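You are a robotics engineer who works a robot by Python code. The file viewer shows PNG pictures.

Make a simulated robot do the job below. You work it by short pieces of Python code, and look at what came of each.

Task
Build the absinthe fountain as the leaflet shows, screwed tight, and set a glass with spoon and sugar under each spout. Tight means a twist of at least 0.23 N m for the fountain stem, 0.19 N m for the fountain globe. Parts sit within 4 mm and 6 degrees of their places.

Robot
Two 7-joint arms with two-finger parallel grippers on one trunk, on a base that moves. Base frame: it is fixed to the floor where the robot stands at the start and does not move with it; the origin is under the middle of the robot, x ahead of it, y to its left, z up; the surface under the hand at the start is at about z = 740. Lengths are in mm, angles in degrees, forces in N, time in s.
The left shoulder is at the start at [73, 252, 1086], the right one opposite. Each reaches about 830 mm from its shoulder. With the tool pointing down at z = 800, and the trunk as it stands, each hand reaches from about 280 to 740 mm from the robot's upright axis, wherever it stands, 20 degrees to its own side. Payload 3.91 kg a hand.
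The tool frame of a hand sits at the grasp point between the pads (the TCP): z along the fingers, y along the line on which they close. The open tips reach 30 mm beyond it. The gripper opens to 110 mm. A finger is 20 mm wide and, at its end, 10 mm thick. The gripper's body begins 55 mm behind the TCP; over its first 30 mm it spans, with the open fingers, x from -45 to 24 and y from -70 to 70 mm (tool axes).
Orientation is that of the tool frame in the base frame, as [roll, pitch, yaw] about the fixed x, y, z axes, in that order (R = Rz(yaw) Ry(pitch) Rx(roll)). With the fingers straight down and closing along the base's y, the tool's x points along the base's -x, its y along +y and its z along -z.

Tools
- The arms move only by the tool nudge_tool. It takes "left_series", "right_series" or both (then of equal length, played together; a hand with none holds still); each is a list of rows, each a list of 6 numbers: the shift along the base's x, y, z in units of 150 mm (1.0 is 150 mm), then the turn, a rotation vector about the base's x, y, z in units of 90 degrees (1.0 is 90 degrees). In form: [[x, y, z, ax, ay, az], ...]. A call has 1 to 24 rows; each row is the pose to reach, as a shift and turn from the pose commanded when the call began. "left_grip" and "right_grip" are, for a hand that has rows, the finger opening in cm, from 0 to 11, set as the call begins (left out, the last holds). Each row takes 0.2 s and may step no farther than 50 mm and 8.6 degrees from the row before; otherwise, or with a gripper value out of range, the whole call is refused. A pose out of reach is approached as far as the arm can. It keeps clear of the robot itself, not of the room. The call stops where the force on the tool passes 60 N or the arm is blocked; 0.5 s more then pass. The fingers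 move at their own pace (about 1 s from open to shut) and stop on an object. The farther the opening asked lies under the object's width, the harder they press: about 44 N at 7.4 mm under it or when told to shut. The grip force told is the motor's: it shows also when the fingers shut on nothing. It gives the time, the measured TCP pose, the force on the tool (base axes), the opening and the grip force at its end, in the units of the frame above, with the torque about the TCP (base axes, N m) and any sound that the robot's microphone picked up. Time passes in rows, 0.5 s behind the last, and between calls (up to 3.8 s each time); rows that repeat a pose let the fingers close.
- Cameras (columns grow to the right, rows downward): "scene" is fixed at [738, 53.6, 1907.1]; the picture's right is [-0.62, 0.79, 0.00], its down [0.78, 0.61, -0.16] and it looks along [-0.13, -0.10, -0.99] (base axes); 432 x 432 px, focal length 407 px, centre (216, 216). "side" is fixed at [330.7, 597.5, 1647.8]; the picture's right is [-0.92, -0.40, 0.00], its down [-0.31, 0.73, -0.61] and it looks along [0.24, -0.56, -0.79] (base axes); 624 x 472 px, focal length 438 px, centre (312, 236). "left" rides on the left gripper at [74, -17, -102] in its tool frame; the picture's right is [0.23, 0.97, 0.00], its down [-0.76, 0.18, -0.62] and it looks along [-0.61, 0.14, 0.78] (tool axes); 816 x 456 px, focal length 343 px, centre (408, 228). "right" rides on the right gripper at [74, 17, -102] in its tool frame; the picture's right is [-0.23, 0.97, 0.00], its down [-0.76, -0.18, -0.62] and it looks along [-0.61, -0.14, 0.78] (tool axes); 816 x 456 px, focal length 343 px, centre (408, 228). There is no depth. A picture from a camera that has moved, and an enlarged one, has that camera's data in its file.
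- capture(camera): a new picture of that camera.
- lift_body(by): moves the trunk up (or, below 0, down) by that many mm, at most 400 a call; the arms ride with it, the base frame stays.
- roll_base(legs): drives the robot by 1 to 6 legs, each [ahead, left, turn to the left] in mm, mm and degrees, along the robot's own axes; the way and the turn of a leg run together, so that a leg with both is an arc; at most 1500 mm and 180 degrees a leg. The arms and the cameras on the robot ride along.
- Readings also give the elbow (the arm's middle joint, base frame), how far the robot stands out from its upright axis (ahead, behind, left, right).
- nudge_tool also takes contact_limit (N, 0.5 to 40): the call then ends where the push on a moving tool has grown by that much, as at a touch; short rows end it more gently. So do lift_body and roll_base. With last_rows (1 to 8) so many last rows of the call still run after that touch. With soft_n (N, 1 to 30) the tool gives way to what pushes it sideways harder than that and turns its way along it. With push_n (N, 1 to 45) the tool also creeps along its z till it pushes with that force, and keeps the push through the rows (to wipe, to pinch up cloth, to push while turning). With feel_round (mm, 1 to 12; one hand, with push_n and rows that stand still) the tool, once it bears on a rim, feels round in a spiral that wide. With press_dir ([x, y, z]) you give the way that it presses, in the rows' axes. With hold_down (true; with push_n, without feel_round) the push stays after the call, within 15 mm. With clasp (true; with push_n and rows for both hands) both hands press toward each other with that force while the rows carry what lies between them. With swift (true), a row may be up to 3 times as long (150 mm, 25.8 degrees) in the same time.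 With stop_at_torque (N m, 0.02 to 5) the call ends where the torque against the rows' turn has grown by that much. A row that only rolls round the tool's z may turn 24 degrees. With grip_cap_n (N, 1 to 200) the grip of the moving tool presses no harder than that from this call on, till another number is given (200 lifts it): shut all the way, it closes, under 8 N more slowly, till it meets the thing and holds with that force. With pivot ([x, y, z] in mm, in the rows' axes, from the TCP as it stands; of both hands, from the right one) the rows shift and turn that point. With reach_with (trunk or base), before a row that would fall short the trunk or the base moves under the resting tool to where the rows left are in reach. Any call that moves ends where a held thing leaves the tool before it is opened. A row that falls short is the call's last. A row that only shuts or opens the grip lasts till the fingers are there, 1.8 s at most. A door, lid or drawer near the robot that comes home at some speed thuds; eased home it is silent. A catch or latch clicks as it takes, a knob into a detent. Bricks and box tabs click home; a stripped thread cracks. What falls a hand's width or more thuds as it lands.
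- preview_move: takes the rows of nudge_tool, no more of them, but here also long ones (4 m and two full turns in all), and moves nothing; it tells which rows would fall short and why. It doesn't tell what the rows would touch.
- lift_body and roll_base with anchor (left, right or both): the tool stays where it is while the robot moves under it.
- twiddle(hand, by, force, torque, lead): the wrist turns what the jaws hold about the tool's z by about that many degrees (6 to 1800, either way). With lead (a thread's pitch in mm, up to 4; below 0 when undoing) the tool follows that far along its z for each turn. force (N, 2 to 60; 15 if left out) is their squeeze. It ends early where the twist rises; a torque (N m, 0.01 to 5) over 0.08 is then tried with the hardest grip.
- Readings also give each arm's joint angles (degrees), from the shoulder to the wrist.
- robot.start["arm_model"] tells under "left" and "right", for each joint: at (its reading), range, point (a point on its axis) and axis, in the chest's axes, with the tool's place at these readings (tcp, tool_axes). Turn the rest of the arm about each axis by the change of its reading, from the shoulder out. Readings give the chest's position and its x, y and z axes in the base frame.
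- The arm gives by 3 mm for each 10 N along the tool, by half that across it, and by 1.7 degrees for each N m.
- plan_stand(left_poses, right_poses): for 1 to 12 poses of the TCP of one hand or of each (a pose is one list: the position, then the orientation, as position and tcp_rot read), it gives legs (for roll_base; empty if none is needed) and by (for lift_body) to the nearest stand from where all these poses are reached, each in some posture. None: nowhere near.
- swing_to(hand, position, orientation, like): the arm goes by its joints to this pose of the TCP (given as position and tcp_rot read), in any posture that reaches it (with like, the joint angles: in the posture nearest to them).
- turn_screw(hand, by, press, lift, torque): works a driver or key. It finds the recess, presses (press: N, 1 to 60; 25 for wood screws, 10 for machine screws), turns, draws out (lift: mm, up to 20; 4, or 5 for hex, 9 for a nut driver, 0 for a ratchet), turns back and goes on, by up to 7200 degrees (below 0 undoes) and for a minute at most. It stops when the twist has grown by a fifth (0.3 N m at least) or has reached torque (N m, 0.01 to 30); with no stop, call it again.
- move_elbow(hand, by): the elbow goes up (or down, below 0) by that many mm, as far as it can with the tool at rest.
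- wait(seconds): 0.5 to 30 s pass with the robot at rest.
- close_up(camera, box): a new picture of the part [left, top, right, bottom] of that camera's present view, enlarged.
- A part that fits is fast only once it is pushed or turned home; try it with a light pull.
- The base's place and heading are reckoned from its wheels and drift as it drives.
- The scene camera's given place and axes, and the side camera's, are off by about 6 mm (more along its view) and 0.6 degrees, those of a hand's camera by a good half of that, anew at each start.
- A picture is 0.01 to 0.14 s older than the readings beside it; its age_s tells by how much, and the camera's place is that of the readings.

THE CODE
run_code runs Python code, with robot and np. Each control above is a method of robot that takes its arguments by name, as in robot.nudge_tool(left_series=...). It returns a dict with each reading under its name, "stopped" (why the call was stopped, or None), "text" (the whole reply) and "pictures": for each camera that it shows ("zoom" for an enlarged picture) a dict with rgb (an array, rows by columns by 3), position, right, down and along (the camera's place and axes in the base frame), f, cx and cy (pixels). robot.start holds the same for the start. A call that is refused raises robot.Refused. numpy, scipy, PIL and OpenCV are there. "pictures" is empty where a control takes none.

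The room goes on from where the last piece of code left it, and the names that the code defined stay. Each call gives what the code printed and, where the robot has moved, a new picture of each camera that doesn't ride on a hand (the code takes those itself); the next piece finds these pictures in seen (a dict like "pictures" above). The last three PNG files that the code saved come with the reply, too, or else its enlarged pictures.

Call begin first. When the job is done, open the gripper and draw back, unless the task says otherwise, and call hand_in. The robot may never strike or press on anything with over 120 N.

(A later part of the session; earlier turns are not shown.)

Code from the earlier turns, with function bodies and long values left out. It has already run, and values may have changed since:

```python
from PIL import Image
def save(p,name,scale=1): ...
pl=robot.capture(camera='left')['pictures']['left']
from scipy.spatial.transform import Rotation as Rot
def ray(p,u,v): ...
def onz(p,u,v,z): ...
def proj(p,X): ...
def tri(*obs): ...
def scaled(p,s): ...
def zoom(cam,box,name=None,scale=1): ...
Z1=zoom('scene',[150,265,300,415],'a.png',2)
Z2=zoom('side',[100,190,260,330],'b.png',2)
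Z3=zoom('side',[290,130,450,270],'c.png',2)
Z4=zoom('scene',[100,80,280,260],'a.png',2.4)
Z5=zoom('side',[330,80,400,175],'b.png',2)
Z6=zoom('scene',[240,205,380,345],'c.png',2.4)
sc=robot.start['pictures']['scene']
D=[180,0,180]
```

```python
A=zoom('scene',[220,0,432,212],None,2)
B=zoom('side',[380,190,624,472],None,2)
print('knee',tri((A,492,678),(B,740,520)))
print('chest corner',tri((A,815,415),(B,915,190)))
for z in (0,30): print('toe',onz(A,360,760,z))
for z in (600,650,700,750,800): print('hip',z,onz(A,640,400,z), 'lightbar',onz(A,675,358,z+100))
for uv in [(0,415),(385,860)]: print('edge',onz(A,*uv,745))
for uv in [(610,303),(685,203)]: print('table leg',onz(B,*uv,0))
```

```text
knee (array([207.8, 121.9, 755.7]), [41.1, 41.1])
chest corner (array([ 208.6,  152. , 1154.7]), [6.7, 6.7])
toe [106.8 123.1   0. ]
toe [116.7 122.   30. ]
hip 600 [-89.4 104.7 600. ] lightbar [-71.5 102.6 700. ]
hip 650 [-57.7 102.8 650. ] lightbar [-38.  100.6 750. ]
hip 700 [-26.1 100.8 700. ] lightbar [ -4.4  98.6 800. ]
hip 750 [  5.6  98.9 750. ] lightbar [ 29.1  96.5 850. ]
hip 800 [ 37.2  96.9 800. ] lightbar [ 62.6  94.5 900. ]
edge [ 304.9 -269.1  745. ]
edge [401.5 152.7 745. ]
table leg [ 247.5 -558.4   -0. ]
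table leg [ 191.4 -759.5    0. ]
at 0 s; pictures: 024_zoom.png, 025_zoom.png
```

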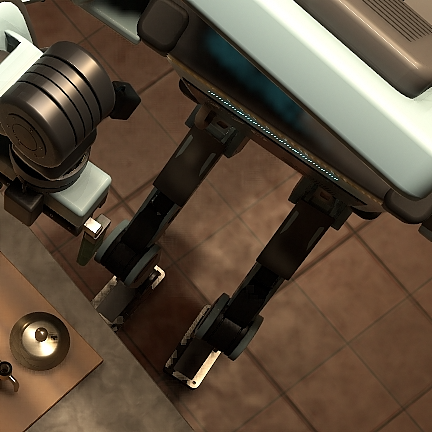

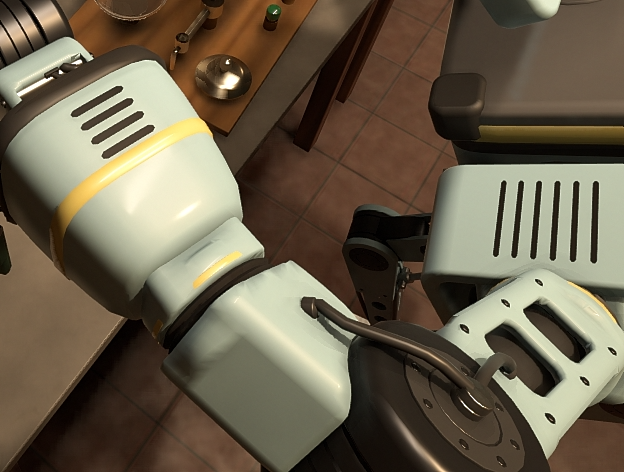

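```python
import time
S={'r':robot.start}
def upd(r):
    if 'left_position' in r: S['r']=r
    return r
def pos(h): return np.array(S['r'][h+'_position'],float)
def rot(h): return Rot.from_euler('xyz',S['r'][h+'_tcp_rot'],degrees=True)
def brief(r=None,hands=('left','right')):
    r=r or S['r']
    print('t',r.get('t'),'stopped:',r.get('stopped'),'| base',r.get('robot x, y, heading'),'chest',r.get('chest position'))
    for h in hands:
        print(' ',h,r[h+'_position'],r[h+'_tcp_rot'],'F',r[h+'_wrist_force'],'T',r[h+'_ft_torque'],'w',r[h+'_grip_width'],'gf',r[h+'_finger_force'],'\n     q',r[h+'_joint angles'],'elb',r[h+'_elbow'])
r=upd(robot.lift_body(by=160)); print(r['text'])
A2=zoom('scene',[220,0,432,212],'a.png',2)
B2=zoom('side',[380,190,624,472],'b.png',2)
```

```text
t: 2.5
left_position: [505.7, 345.1, 1254.1]
left_tcp_rot: [-180.0, -0.1, -180.0]
left_wrist_force: [0.1, 0.0, 0.9]
left_ft_torque: [-0.02, 0.03, -0.03]
left_grip_width: 109.9
left_finger_force: 0.0
left_joint angles: [-32.3, 143.5, 39.1, 77.1, 130.1, -85.3, 21.3]
left_elbow: [209.6, 435.3, 1452.4]
right_position: [411.9, -134.9, 1265.0]
right_tcp_rot: [179.8, -0.1, 180.0]
right_wrist_force: [1.0, -0.4, 0.6]
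right_ft_torque: [-0.03, 0.03, 0.0]
right_grip_width: 109.8
right_finger_force: 0.0
right_joint angles: [108.5, 29.5, -67.9, 98.4, -76.3, 114.9, -106.4]
right_elbow: [302.8, -388.8, 1321.5]
trunk travel left (down, up): [-510.0, 4.0]
robot x, y, heading: [2.8, 0.3, -0.2]
stands out: [553.0, 280.0, 513.0, 466.0]
chest position: [-9.3, 1.5, 1258.5]
chest axes: [[0.9887, 0.0, -0.1501], [0.0, 1.0, -0.0001], [0.1501, 0.0001, 0.9887]]
at 2 s; pictures: scene, side, a.png, b.png
```

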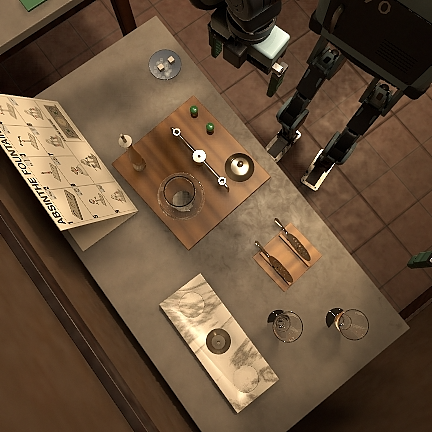

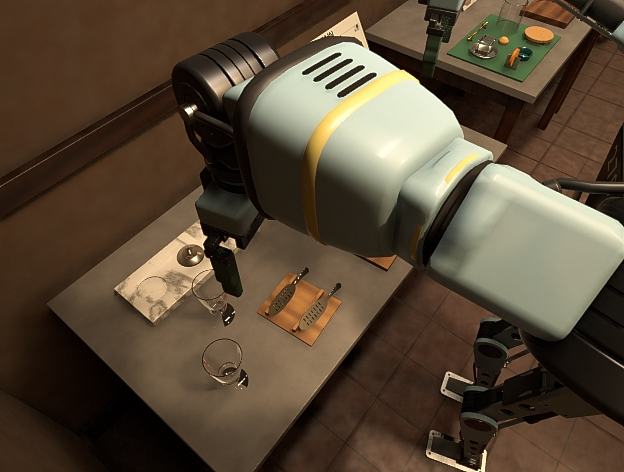

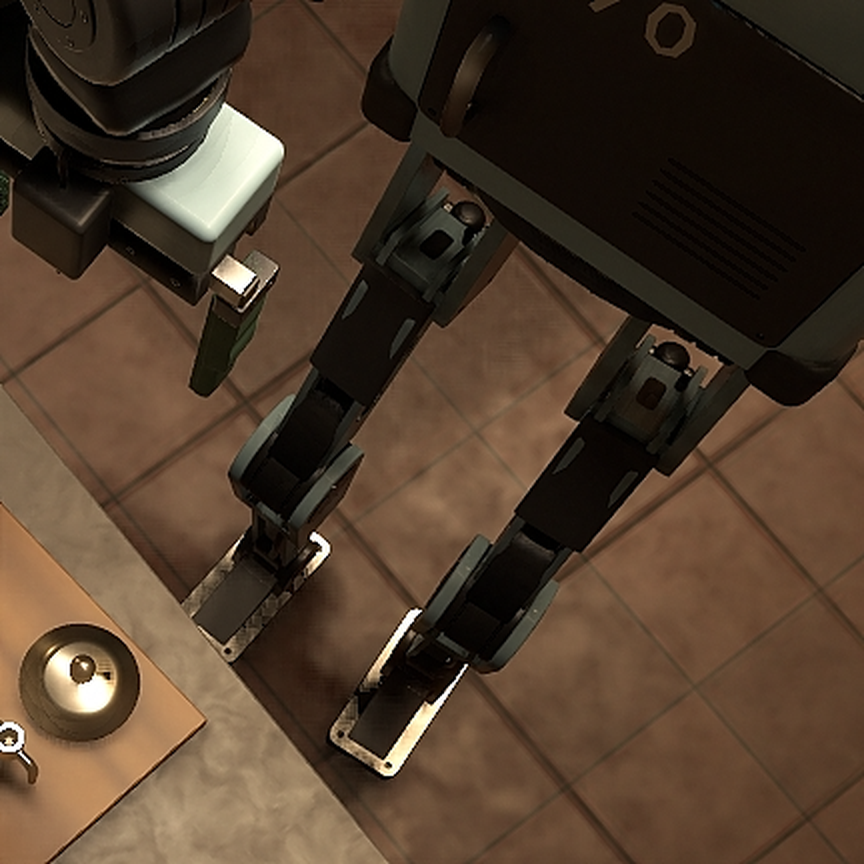

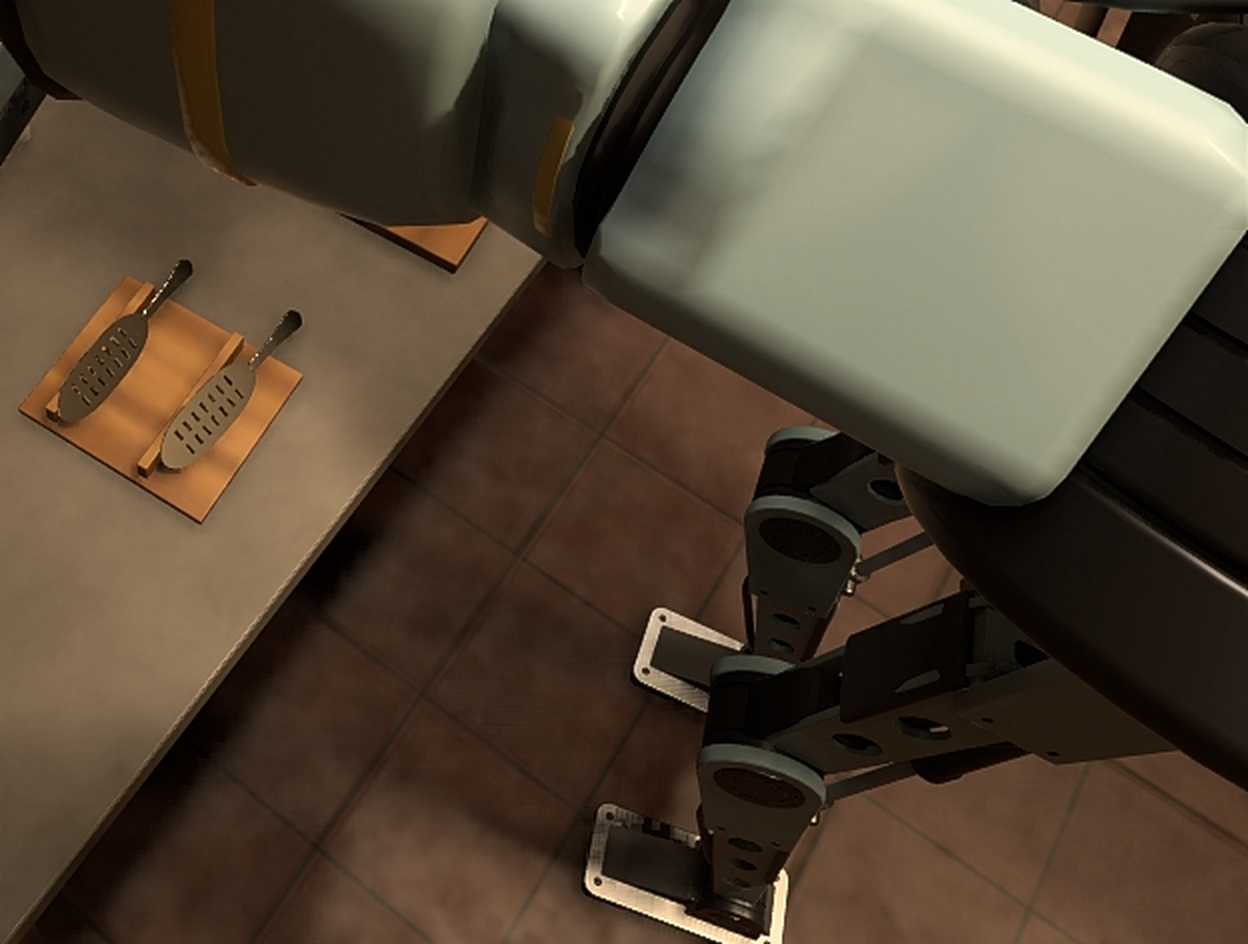

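```python
from scipy.spatial.transform import Slerp
def Rdown(yaw=0,tilt=0,side=0):
    # yaw: turn about base z from the start attitude; tilt>0: fingers swing from down toward the 'ahead' direction
    return Rot.from_euler('z',yaw,degrees=True)*Rot.from_euler('x',side,degrees=True)*Rot.from_euler('y',-tilt,degrees=True)*Rot.from_euler('xyz',[180,0,180],degrees=True)
def mkrows(p0,R0,p1,R1,step=35,astep=7,n=None):
    dp=np.asarray(p1,float)-p0; rv=(R1*R0.inv()).as_rotvec(degrees=True)
    if n is None: n=max(1,int(np.ceil(max(np.linalg.norm(dp)/step,np.linalg.norm(rv)/astep))))
    return [list(dp*k/n/150)+list(rv*k/n/90) for k in range(1,n+1)]
def preview(h,p1,R1=None,n=6):
    R1=rot(h) if R1 is None else R1
    rows=mkrows(pos(h),rot(h),p1,R1,n=n)
    return robot.preview_move(**{h+'_series':rows})['text']
def goto(h,p1,R1=None,step=35,astep=7,grip=None,hold=0,quiet=True,**kw):
    R1=rot(h) if R1 is None else R1
    for it in range(8):
        rows=mkrows(pos(h),rot(h),p1,R1,step,astep)
        last=len(rows)+hold<=24
        rows=rows+[rows[-1]]*hold if last else rows[:min(24,len(rows))]
        a={h+'_series':[[float(x) for x in r] for r in rows]}
        if grip is not None: a[h+'_grip']=grip
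        r=upd(robot.nudge_tool(**a,**kw))
        if r['stopped'] or last: break
    e=np.asarray(p1)-pos(h); ea=np.degrees((R1*rot(h).inv()).magnitude())
    if r['stopped'] or np.linalg.norm(e)>3 or ea>1.5 or not quiet:
        print('goto',h,'err',e,round(ea,2)); print(r['text'] if r['stopped'] or np.linalg.norm(e)>8 else '')
    return r
VIEWS=[]
def cap(h,name=None,scale=1.5,keep=True):
    r=robot.capture(camera=h); p=dict(r['pictures'][h]); p['cam']=h
    if h in('left','right'): p['tp']=pos(h); p['tR']=rot(h)
    if keep: VIEWS.append(p)
    if name: save(p,name,scale)
    return p
print(Rdown().as_matrix(), Rdown(0,30).as_matrix())
for p,R in [([480,-220,1100],Rdown(0,-10)),([480,-220,1100],Rdown(60,0)),([480,-220,1100],Rdown(-60,0)),([480,-220,1100],Rdown(0,30))]:
    print(preview('right',p,R))
for p,R in [([560,200,1050],Rdown(0,20)),([560,200,1050],Rdown(60,0)),([560,200,1050],Rdown(-60,0)),([560,200,1050],Rdown(0,30))]:
    print(preview('left',p,R))
```

```text
[[-1.  0.  0.]
 [ 0.  1.  0.]
 [ 0.  0. -1.]] [[-0.9  0.   0.5]
 [ 0.   1.   0. ]
 [-0.5  0.  -0.9]]
every row is in reach
right hand would fall short: row 6 (row 6: joint 7 at its end (1 is at the shoulder); short by 33.0 mm and 10.0 degrees; another posture of the arm reaches the last pose; with reach_with the robot looks for a place from which the rows are in reach)
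every row is in reach
every row is in reach
every row is in reach
left hand would fall short: row 5, 6 (row 5: joint 1, 2 at its end (1 is at the shoulder); short by 20.0 mm and 4.0 degrees; another posture of the arm reaches the last pose; with reach_with the robot looks for a place from which the rows are in reach)
left hand would fall short: row 5, 6 (row 5: joint 1, 2 at its end (1 is at the shoulder); short by 19.0 mm and 4.0 degrees; another posture of the arm reaches the last pose; with reach_with the robot looks for a place from which the rows are in reach)
every row is in reach
at 2 s; pictures: scene, side
```

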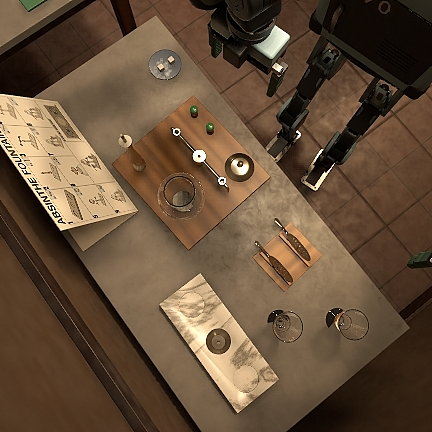

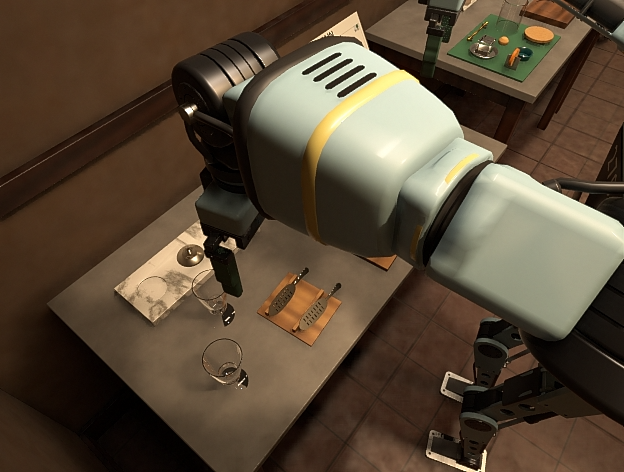

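```python
AM=robot.start['arm_model']
def fk_chest(h,q):
    m=AM[h];T=np.eye(4);pts=[]
    for i in range(7):
        a=np.array(m['axis'][i]);a=a/np.linalg.norm(a);p=np.array(m['point'][i])
        pts.append(T[:3,:3]@p+T[:3,3])
        R=Rot.from_rotvec(a*np.radians(q[i]-m['at'][i])).as_matrix()
        Ti=np.eye(4);Ti[:3,:3]=R;Ti[:3,3]=p-R@p
        T=T@Ti
    tcp=T[:3,:3]@np.array(m['tcp'])+T[:3,3]
    return tcp,T[:3,:3]@np.array(m['tool_axes']).T,np.array(pts)
def chest(r=None):
    r=r or S['r']; return np.array(r['chest position']),np.array(r['chest axes']).T
def fk(h,q,ch=None):
    cp,cR=ch or chest(); t,R,pts=fk_chest(h,q)
    return cR@t+cp,cR@R,pts@cR.T+cp
for h in('left','right'):
    t,R,pts=fk(h,S['r'][h+'_joint angles']); print(t-pos(h),(Rot.from_matrix(R)*rot(h).inv()).as_rotvec(degrees=True),pts[3])
cap('right')
for i,(p,R) in enumerate([([450,-220,1150],Rdown(0,0)),([470,-220,1100],Rdown(35,0)),([470,-200,1100],Rdown(-50,0)),([480,-150,1100],Rdown(-90,0)),([480,-250,1100],Rdown(-10,20))]):
    goto('right',p,R); v=cap('right')
    print(pos('right'),S['r']['right_tcp_rot'],S['r']['right_joint angles'])
ims=[np.asarray(v['rgb']) for v in VIEWS[-6:]]
Image.fromarray(np.vstack([np.hstack(ims[i:i+2]) for i in (0,2,4)])).save('a.png')
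```

```text
[-0.2  1.1  0.3] [ 0.1 -0.   0. ] [ 210.8  436.2 1450.8]
[ 1.   1.1 -0.3] [-0.1 -0.   0.1] [ 307.4 -390.2 1318.6]
goto right err [ 1.8 -0.9 -2.8] 0.14

[ 448.2 -219.1 1152.8] [179.9, 0.0, -179.9] [107.7, 44.1, -88.0, 101.8, -81.4, 97.0, -121.8]
[ 470.7 -220.4 1100.4] [-179.9, -0.1, -145.1] [101.4, 42.7, -88.9, 97.9, -87.3, 93.1, -159.6]
[ 469.4 -199.5 1099.6] [-179.8, 0.2, 129.8] [102.7, 40.0, -91.1, 97.7, -86.3, 91.7, -72.1]
[ 479.7 -150.7 1098.5] [-179.8, 0.2, 90.2] [103.1, 32.1, -91.9, 92.7, -85.5, 90.9, -29.7]
[ 479.9 -250.1 1101.2] [179.8, 19.8, 170.1] [106.3, 50.7, -96.6, 111.1, -103.9, 81.3, -108.3]
at 13 s; pictures: scene, side, a.png
```

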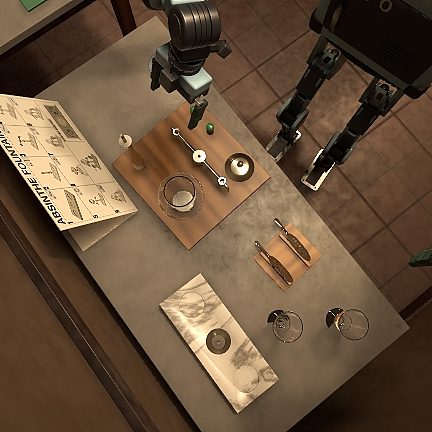

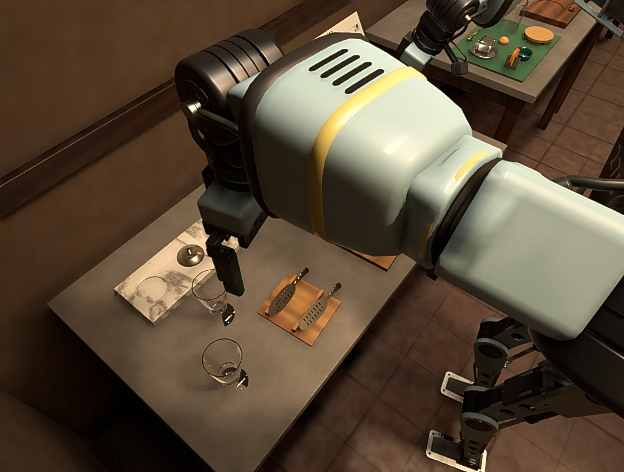

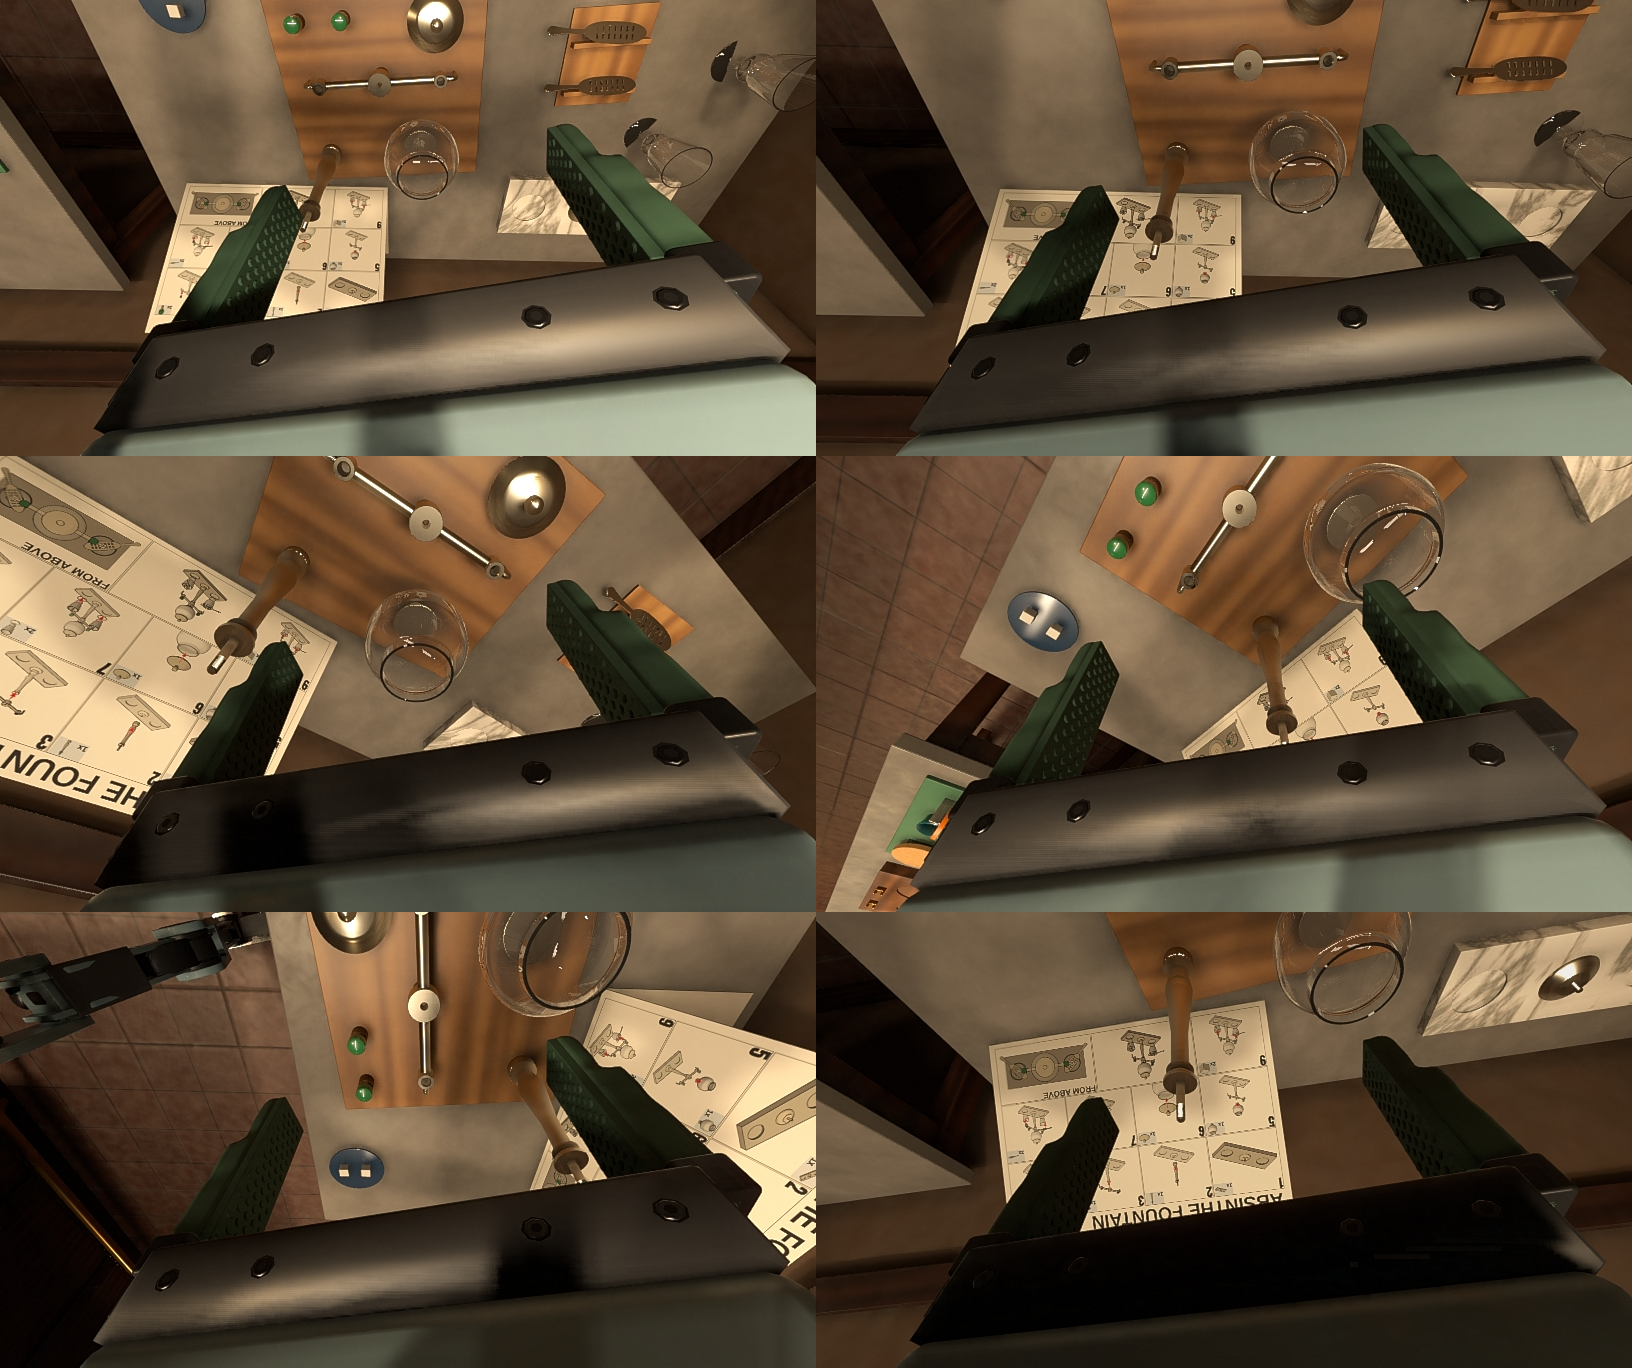

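```python
from scipy.optimize import least_squares
def ik(h,p,R,q0,ch=None,w=0.02,margin=3):
    rg=np.array(AM[h]['range']);lo=rg[:,0]+margin;hi=rg[:,1]-margin
    q0=np.clip(np.array(q0,float),lo+1e-3,hi-1e-3)
    def res(q):
        t,Rm,_=fk(h,q,ch)
        return np.r_[t-p,5*(Rot.from_matrix(Rm)*R.inv()).as_rotvec(degrees=True),w*(q-q0)]
    s=least_squares(res,q0,bounds=(lo,hi),max_nfev=60)
    return s.x,np.linalg.norm(s.fun[:6])
def iks(h,p,R,ch=None,n=25,seed=0,show=True):
    rng=np.random.default_rng(seed);rg=np.array(AM[h]['range']);out=[]
    for i in range(n):
        q,e=ik(h,np.array(p,float),R,rng.uniform(rg[:,0],rg[:,1]),ch,w=0.003)
        if e<2 and all(np.abs(q-o[0]).max()>12 for o in out):
            out.append((q,fk(h,q,ch)[2][3],np.minimum(q-rg[:,0],rg[:,1]-q).min()))
    out.sort(key=lambda o:-o[2])
    if show:
        for o in out[:8]: print(np.round(o[0]),'elb',np.round(o[1]),'margin',round(o[2]))
    return out
t0=time.time()
o=iks('left',[540,250,1100],Rdown(0,0)); print(time.time()-t0)
print(); o=iks('right',[480,-250,1100],Rdown(0,0))
```

```text
[  95.   37.  -80.   78.  -94.   98. -139.] elb [ 291.  427. 1249.] margin 17
[  81.   32.  -54.   78.   69. -112.   38.] elb [ 295.  405. 1185.] margin 3
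3.639862060546875

[  91.   44.  -74.   96.  -94.  101. -130.] elb [ 265. -464. 1232.] margin 14
[ -52.  141.   53.   96.  -68.   72. -134.] elb [ 255. -442. 1376.] margin 6
[-62. 137.  67.  96. 104. -80.  49.] elb [ 257. -459. 1336.] margin 4
[-48. 144.  46.  96. 116. -68.  44.] elb [ 253. -431. 1395.] margin 3
[  78.   40.  -56.   96.   76. -112.   49.] elb [ 268. -447. 1181.] margin 3
at 13 s; pictures: none, as the robot has not moved
```

```python
for uv in [(790/1.5,58/1.5),(836/1.5,2/1.5)]: print('skirt foot',onz(pl,*uv,0))
sc2=seen['scene']
for uv in [(402,312),(431,288)]: print(onz(sc2,*uv,0))
Z=zoom('scene',[300,220,432,432],'a.png',2)
v=cap('left','b.png',keep=True)
Z=zoom('side',[0,250,330,472],'c.png',1.5)
```

```text
skirt foot [543.6 730.1   0. ]
skirt foot [433.6 774.9   0. ]
[320.2 805.1   0. ]
[148.  850.3   0. ]
at 13 s; pictures: a.png, b.png, c.png
```

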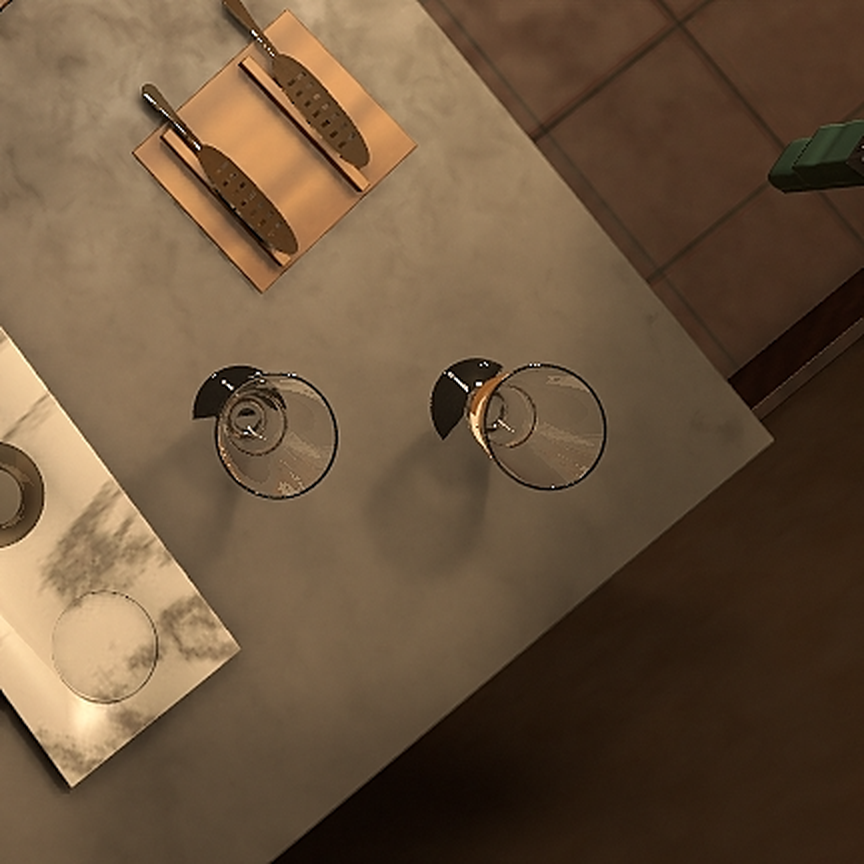

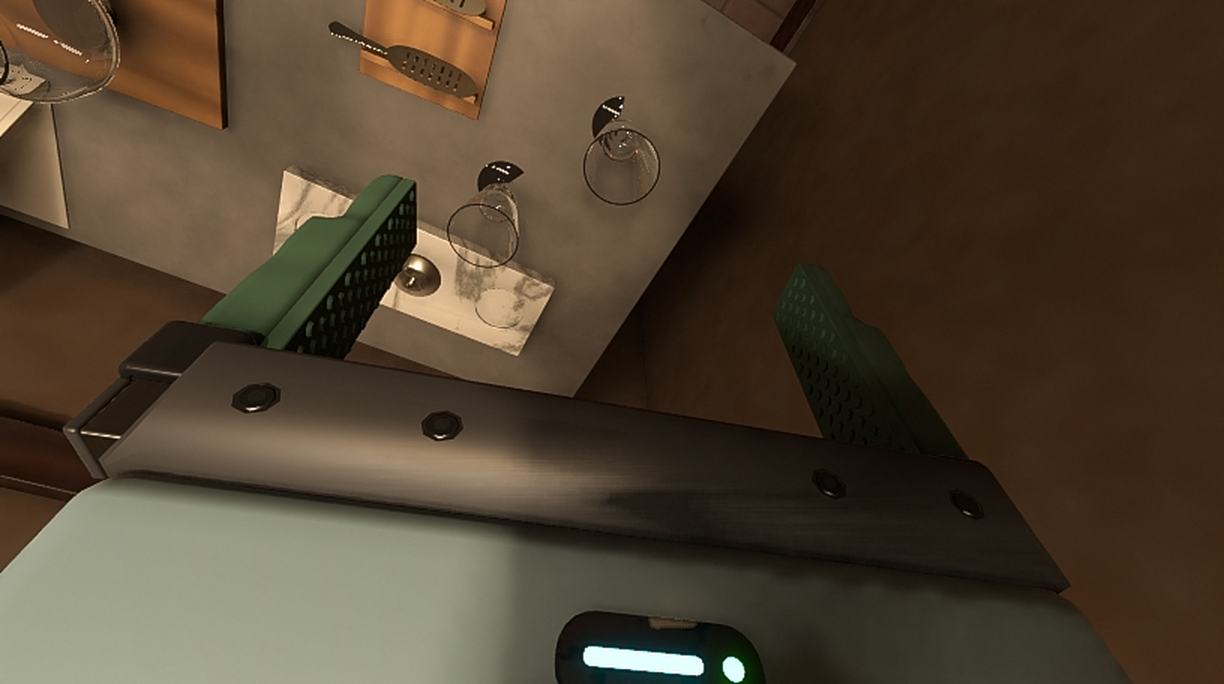

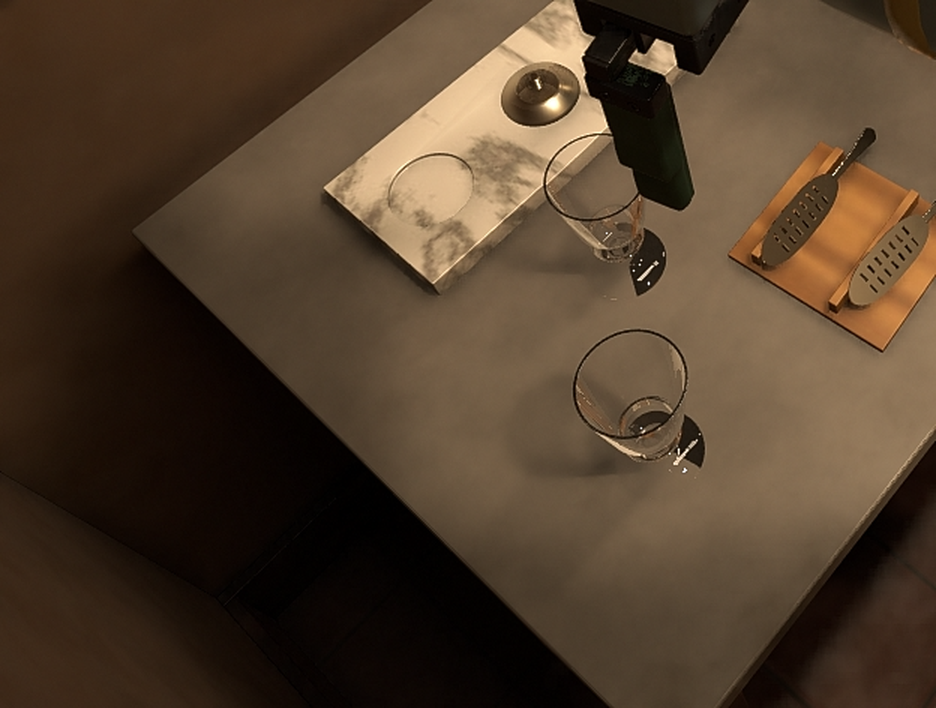

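```python
def eul(R): return [float(x) for x in R.as_euler('xyz',degrees=True)]
def swing(h,p,R,like=None):
    a=dict(hand=h,position=[float(x) for x in p],orientation=eul(R))
    if like is not None: a['like']=[float(x) for x in like]
    r=upd(robot.swing_to(**a)); 
    if r['stopped']: print(r['text'])
    return r
def settle(s=0.6): return upd(robot.wait(seconds=s))
goto('right',[400,-330,1150],Rdown(-30,0))
q,e=ik('left',np.array([520,280,1200]),Rdown(0,0),[105,37,-90,78,-84,98,-139]);print(q,e)
r=swing('left',[520,280,1200],Rdown(0,0),q); print(r['text'])
```

```text
[ 111.    41.1  -87.5   79.4  -82.2  102.6 -140.5] 0.0006136024051524507
t: 21.6
left_position: [519.3, 280.0, 1200.1]
left_tcp_rot: [179.9, -0.1, -179.9]
left_wrist_force: [0.2, 0.7, -0.4]
left_ft_torque: [-0.01, 0.01, 0.0]
left_grip_width: 109.9
left_finger_force: 0.1
left_joint angles: [109.9, 40.8, -85.5, 79.4, -83.3, 103.7, -140.2]
left_elbow: [272.2, 446.1, 1313.5]
right_position: [401.8, -332.0, 1150.3]
right_tcp_rot: [-179.8, 0.1, 150.0]
right_wrist_force: [0.4, 0.4, 0.4]
right_ft_torque: [-0.01, 0.0, 0.02]
right_grip_width: 109.8
right_finger_force: 0.1
right_joint angles: [113.2, 64.0, -93.9, 111.3, -80.4, 96.6, -102.3]
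right_elbow: [174.1, -536.7, 1298.2]
trunk travel left (down, up): [-510.0, 4.0]
robot x, y, heading: [2.7, 0.3, -0.2]
stands out: [572.0, 280.0, 517.0, 607.0]
chest position: [-12.6, -0.7, 1259.0]
chest axes: [[0.99, 0.0, -0.1408], [0.0, 1.0, -0.0001], [0.1408, 0.0001, 0.99]]
at 22 s; pictures: scene, side
```

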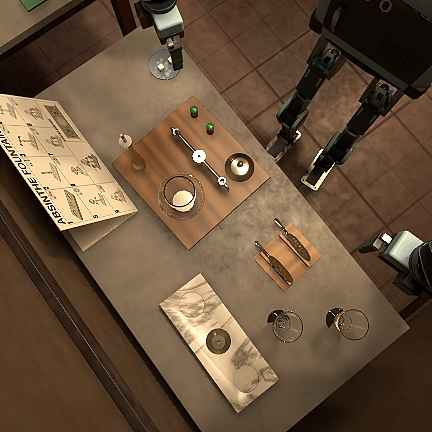

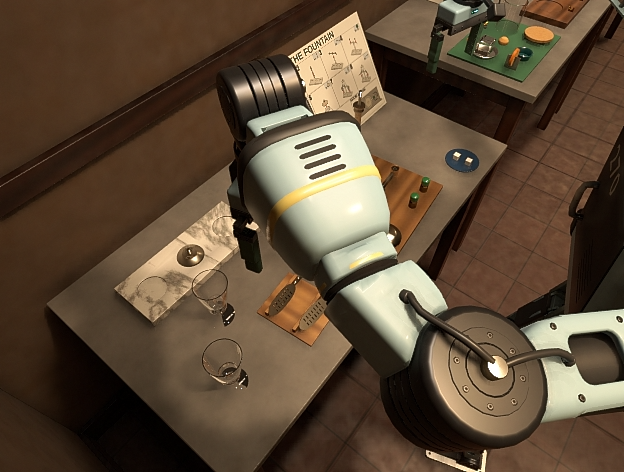

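```python
goto('right',[380,-300,1250],Rdown(-30,0))
r=upd(robot.roll_base(legs=[[0,0,-13],[150,-80,0]])); print(r['text'])
```

```text
t: 25.8
left_position: [698.2, 42.6, 1201.2]
left_tcp_rot: [-179.9, 0.0, 167.0]
left_wrist_force: [-0.6, 0.2, 0.0]
left_ft_torque: [-0.01, 0.01, -0.06]
left_grip_width: 109.9
left_finger_force: 0.0
left_joint angles: [110.1, 40.9, -85.4, 79.6, -83.3, 103.8, -140.1]
left_elbow: [495.6, 260.1, 1316.4]
right_position: [430.7, -492.7, 1250.0]
right_tcp_rot: [179.9, 0.0, 137.1]
right_wrist_force: [-0.3, -0.7, -0.6]
right_ft_torque: [0.0, -0.01, 0.01]
right_grip_width: 109.8
right_finger_force: 0.1
right_joint angles: [123.0, 59.0, -88.1, 109.8, -69.5, 107.0, -95.9]
right_elbow: [192.5, -660.4, 1340.6]
trunk travel left (down, up): [-509.0, 5.0]
robot x, y, heading: [132.4, -115.1, -12.8]
stands out: [571.0, 280.0, 518.0, 590.0]
chest position: [116.6, -110.7, 1257.3]
chest axes: [[0.9645, -0.222, -0.1431], [0.2243, 0.9745, -0.0003], [0.1395, -0.0318, 0.9897]]
at 26 s; pictures: scene, side
```

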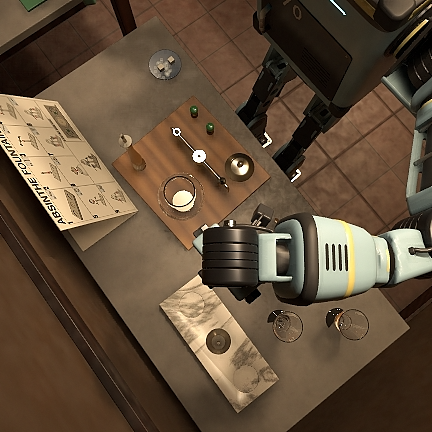

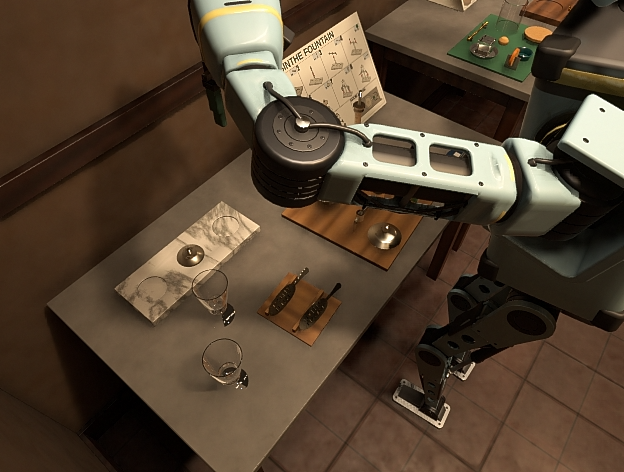

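```python
A3=zoom('scene',[230,30,390,190],'a.png',2)
B3=zoom('side',[380,190,624,440],'b.png',2)
```

```text
at 26 s; pictures: a.png, b.png
```

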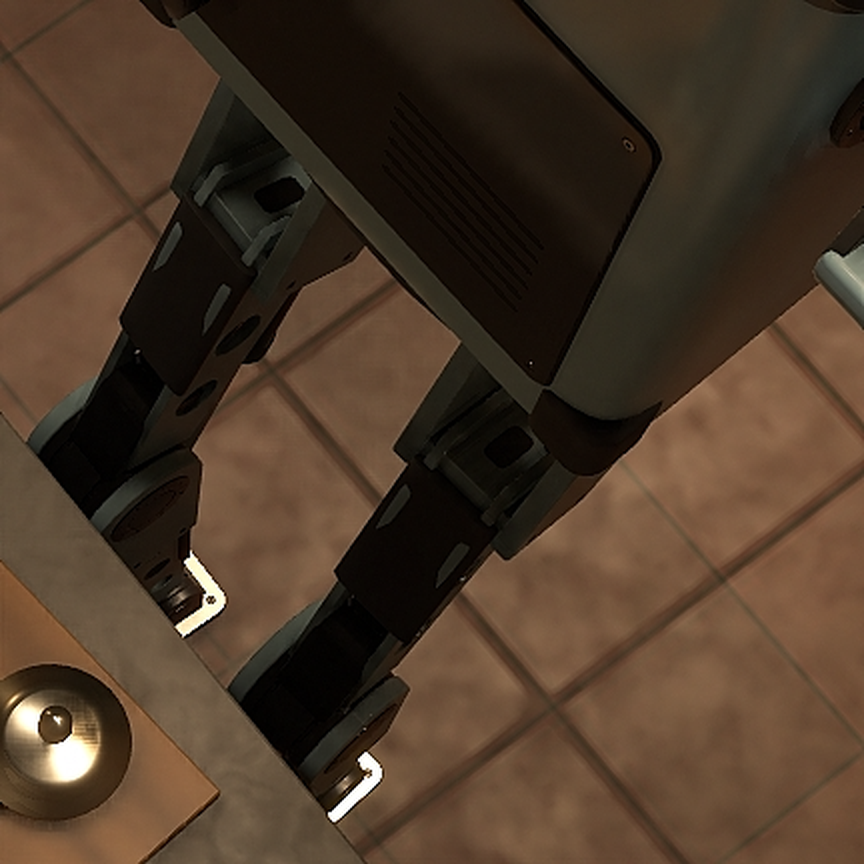

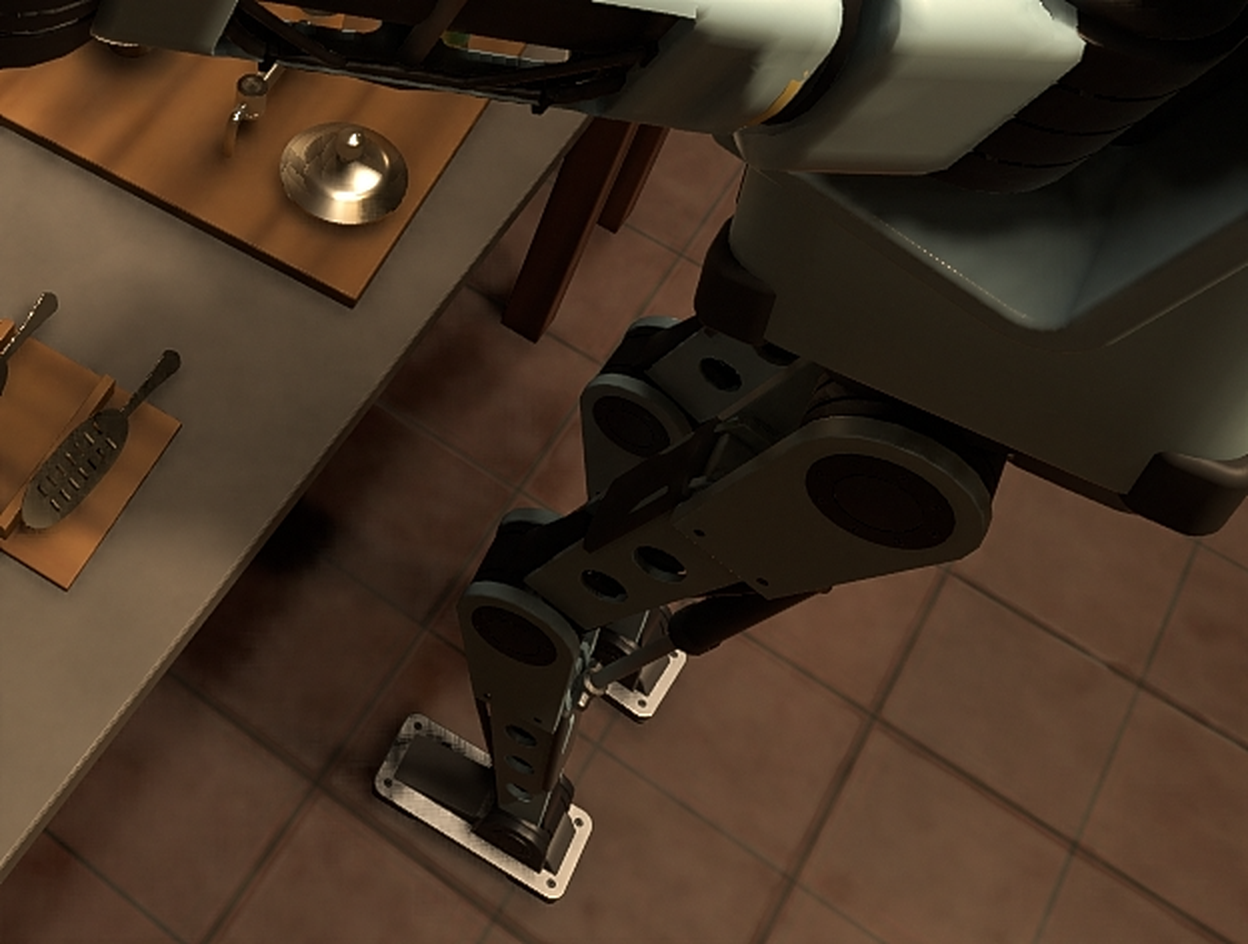

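```python
NH=np.array([np.cos(np.radians(13)),-np.sin(np.radians(13)),0]);UH=np.array([np.sin(np.radians(13)),np.cos(np.radians(13)),0])
def nu(X): X=np.asarray(X,float); return np.array([X@NH,X@UH,X[2]])
def xyz(n,u,z): return n*NH+u*UH+np.array([0,0,z])
for nm,a,b in [('belly corner bottom',(590,472),(712,318)),('belly bumper top',(600,420),(738,262)),('thigh plate corner',(505,557),(672,525)),('knee',(350,742),(514,632)),('thigh cover',(405,640),(585,552))]:
    X,e=tri((A3,*a),(B3,*b)); print(nm,nu(X),e)
print('robot',nu([132.4,-115.1,0]))
def chest_at(n,u,lift,head=-13):
    f=lift/160; x=55+(-12-55)*f**1.3 if f>=0 else 55; z=1096+lift; pitch=30.7+(8.3-30.7)*f
    Rz=Rot.from_euler('z',head,degrees=True).as_matrix()
    return xyz(n,u,0)+Rz@np.array([x,0,z]), Rz@Rot.from_euler('y',pitch,degrees=True).as_matrix()
for lift in (0,80,160):
    ch=chest_at(235,-82,lift); print('lift',lift)
    for nm,p in [('stem pick',[603,-331,960]),('stem place',[853,151,1000]),('manif',[491,-198,815]),('key1',[386,-301,810]),('lid',[435,-97,810]),('globe',[613,-159,920]),('globe place',[853,151,1200]),('lid place',[853,151,1230]),('tapL',[877,243,1030])]:
        q,e=ik('left',np.array(p,float),Rdown(-103,0),[100,30,-85,80,-85,95,-40],ch)
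        print('  ',nm,np.round(q),round(e,1),nu(fk('left',q,ch)[2][3]))
```

```text
belly corner bottom [199.6  91.1 927.5] [4.7, 4.7]
belly bumper top [200.9  81.4 966.3] [3.1, 3.1]
thigh plate corner [159.8  71.9 705.8] [2.7, 2.7]
knee [213.9  72.  457.8] [6.5, 6.5]
thigh cover [195.9  60.5 601.1] [2.9, 2.9]
robot [154.9 -82.4   0. ]
lift 0
   stem pick [ 155.   -9. -116.   87.  -51.   66.  169.] 0.0 [ 583.9   92.3 1256.3]
   stem place [122.  56. -74.  80. -92. 107. 114.] 0.0 [ 516.3  430.2 1099.6]
   manif [ 167.  -20. -140.  123.  -39.   18.  169.] 27.3 [ 535.3   38.  1291.2]
   key1 [ 164.  -20. -125.  116.  -33.   27.  169.] 96.5 [ 540.    33.1 1282.6]
   lid [  54.   29.  -62.  141. -137.  112.  169.] 83.9 [438.3 309.3 811.8]
   globe [ 164.   12. -131.  119.  -58.   49.  169.] 0.0 [ 561.4  217.7 1297.3]
   globe place [ 164.   39. -116.   52.  -66.  112.  100.] 0.0 [ 516.3  360.7 1263.5]
   lid place [ 167.   34. -125.   44.  -60.  112.   95.] 6.5 [ 519.9  335.2 1283.5]
   tapL [127.  57. -73.  64. -97. 111.  96.] 0.0 [ 509.4  434.4 1115. ]
lift 80
   stem pick [ 115.   -3.  -99.   92.  -90.   80. -169.] 47.0 [ 611.8  124.8 1194.1]
   stem place [ 142.   47. -144.  118. -117.   57. -169.] 224.7 [ 499.   399.5 1277.8]
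   manif [ 101.    9. -113.  117. -110.   72. -157.] 0.0 [ 609.   195.7 1107.4]
   key1 [  96.  -15. -112.  104. -107.   75. -146.] 0.0 [ 584.1   54.6 1086.4]
   lid [ 105.   15. -127.  138. -123.   69. -140.] 0.0 [ 606.2  235.6 1124.8]
   globe [ 129.   17. -122.  119.  -90.   59. -169.] 33.4 [ 594.1  243.3 1262.4]
   globe place [ 122.   53.  -72.  114.  -81.  112. -169.] 285.5 [ 496.9  419.  1226.8]
   lid place [ 125.   53.  -71.  112.  -78.  112. -169.] 289.5 [ 494.9  418.1 1237.3]
   tapL [ 142.   54. -144.  114. -124.   59. -169.] 278.0 [ 472.3  429.1 1259.9]
lift 160
   stem pick [ 105.   -7. -117.   87.  -90.   62. -169.] 65.1 [ 569.1  102.7 1279.1]
   stem place [ 117.   45. -144.  105. -129.   44. -169.] 211.7 [ 484.2  394.  1309.6]
   manif [  86.    6. -123.  102. -112.   61. -165.] 0.0 [ 565.   178.2 1164.9]
   key1 [  80.  -16. -121.   90. -110.   65. -155.] 0.0 [ 534.4   54.3 1138.2]
   lid [  92.   10. -138.  122. -127.   54. -143.] 0.0 [ 569.2  209.6 1193.5]
   globe [ 120.    2. -144.  108.  -90.   35. -169.] 39.2 [ 562.2  166.3 1351.2]
   globe place [ 143.   43. -144.  116. -109.   58. -169.] 268.1 [ 440.9  386.2 1413.3]
   lid place [ 146.   43. -144.  117. -106.   59. -169.] 277.6 [ 432.1  384.4 1425.9]
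   tapL [ 113.   55. -144.   96. -144.   33. -169.] 255.3 [ 446.8  433.  1282.6]
at 26 s; pictures: none, as the robot has not moved
```

```python
for lift in (0,80,160):
    ch=chest_at(250,-82,lift); print('lift',lift)
    for nm,p in [('stem pick',[603,-331,960]),('stem place',[853,151,1000]),('manif',[491,-198,815]),('key1',[386,-301,810]),('lid',[435,-97,810]),('globe',[613,-159,920]),('globe place',[853,151,1200]),('lid place',[853,151,1230]),('tapL',[877,243,1030])]:
        q,e=ik('left',np.array(p,float),Rdown(77,0),[110,30,-90,80,-85,90,-40],ch)
        print('  ',nm,np.round(q),round(e,1),nu(fk('left',q,ch)[2][3]))
```

```text
lift 0
   stem pick [127.  -3. -85.  90. -84.  95.   3.] 0.0 [ 650.6  120.4 1122.5]
   stem place [128.  59. -82.  84. -88. 104. -64.] 0.0 [ 515.8  440.9 1114.2]
   manif [ 102.   11.  -93.  129. -108.   97.   27.] 0.0 [637.2 203.2 979.3]
   key1 [  99.  -16.  -96.  113. -109.   98.   38.] 0.0 [611.3  51.  967.8]
   lid [ 103.   15. -101.  141. -109.   95.   37.] 39.8 [633.3 230.5 980. ]
   globe [121.  26. -86. 122. -87.  94.   6.] 0.0 [ 633.6  291.  1089.6]
   globe place [ 166.   42. -116.   58.  -66.  112.  -77.] 0.0 [ 517.9  374.6 1263.3]
   lid place [ 167.   39. -118.   52.  -64.  112.  -80.] 14.8 [ 522.8  358.6 1275.1]
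   tapL [132.  61. -84.  69. -91. 108. -82.] 0.0 [ 505.7  446.2 1127.3]
lift 80
   stem pick [109.  -4. -93.  85. -91.  87.  -1.] 0.0 [ 626.9  119.5 1163.6]
   stem place [112.  57. -91.  80. -89.  92. -67.] 0.0 [ 503.2  432.5 1179.2]
   manif [  85.   13. -100.  119. -119.   89.   18.] 0.0 [ 595.2  216.9 1026.7]
   key1 [  81.  -12. -104.  105. -119.   91.   30.] 0.0 [ 574.5   73.  1011.1]
   lid [  76.   27. -103.  139. -131.   95.   24.] 0.0 [550.6 293.5 990.8]
   globe [103.  26. -94. 116. -98.  86.   1.] 0.0 [ 606.6  289.7 1133.3]
   globe place [134.  48. -92.  65. -82. 112. -72.] 0.0 [ 518.6  398.2 1270.8]
   lid place [ 141.   45. -100.   60.  -77.  112.  -75.] 0.0 [ 517.2  385.3 1298.5]
   tapL [115.  59. -90.  66. -89.  96. -83.] 0.0 [ 492.7  439.8 1189.7]
lift 160
   stem pick [ 91.  -6. -99.  73. -95.  80. -10.] 0.0 [ 582.5  105.9 1206.8]
   stem place [ 95.  49. -97.  66. -88.  81. -73.] 0.0 [ 498.5  401.2 1237.1]
   manif [  70.   12. -106.  104. -123.   77.    9.] 0.0 [ 545.6  213.7 1089.1]
   key1 [  66.  -10. -109.   91. -123.   80.   20.] 0.0 [ 523.8   83.3 1070.4]
   lid [  63.   28. -108.  123. -136.   82.   15.] 0.0 [ 502.1  299.7 1065.6]
   globe [  87.   23. -101.  104. -104.   77.   -7.] 0.0 [ 567.5  275.2 1184.9]
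   globe place [114.  46. -92.  61. -85. 103. -75.] 0.0 [ 501.1  389.5 1318.6]
   lid place [116.  44. -92.  58. -85. 106. -76.] 0.0 [ 504.2  381.3 1332.3]
   tapL [ 97.  50. -95.  51. -87.  85. -89.] 0.0 [ 493.5  406.8 1245.6]
at 26 s; pictures: none, as the robot has not moved
```

```python
START_VIEWS=list(VIEWS)
for v in VIEWS: v['stand']=0
r=upd(robot.roll_base(legs=[[95,0,0]])); brief(r); print(nu(list(r['robot x, y, heading'][:2])+[0]))
STAND=1
def cap(h,name=None,scale=1.5,keep=True,wait=0.6):
    if wait: settle(wait)
    r=robot.capture(camera=h); p=dict(r['pictures'][h]); p['cam']=h; p['stand']=STAND
    if h in('left','right'): p['tp']=pos(h); p['tR']=rot(h)
    if keep: VIEWS.append(p)
    if name: save(p,name,scale)
    return p
L=[([740,120,1080],Rdown(-13,0)),([780,60,1020],Rdown(30,0)),([800,70,1000],Rdown(77,0)),([830,130,1000],Rdown(120,0)),([830,150,1000],Rdown(167,0))]
for p,R in L: print(preview('left',p,R))
```

```text
t 27.5 stopped: None | base [221.4, -134.8, -12.9] chest [210.3, -131.1, 1258.7]
  left [792.0, 22.0, 1201.4] [-179.9, 0.0, 167.1] F [1.0, 0.3, 0.4] T [0.02, 0.0, 0.03] w 109.9 gf 0.1 
     q [110.2, 40.9, -85.4, 79.5, -83.3, 103.8, -140.1] elb [588.3, 239.6, 1313.1]
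  right [524.8, -513.6, 1250.0] [179.9, 0.0, 137.2] F [0.7, 0.0, -0.6] T [0.0, -0.03, -0.02] w 109.8 gf 0.1 
     q [123.0, 59.0, -88.1, 109.8, -69.5, 107.0, -95.9] elb [288.3, -681.4, 1339.4]
[246.  -81.5   0. ]
every row is in reach
every row is in reach
every row is in reach
every row is in reach
every row is in reach
at 28 s; pictures: scene, side
```

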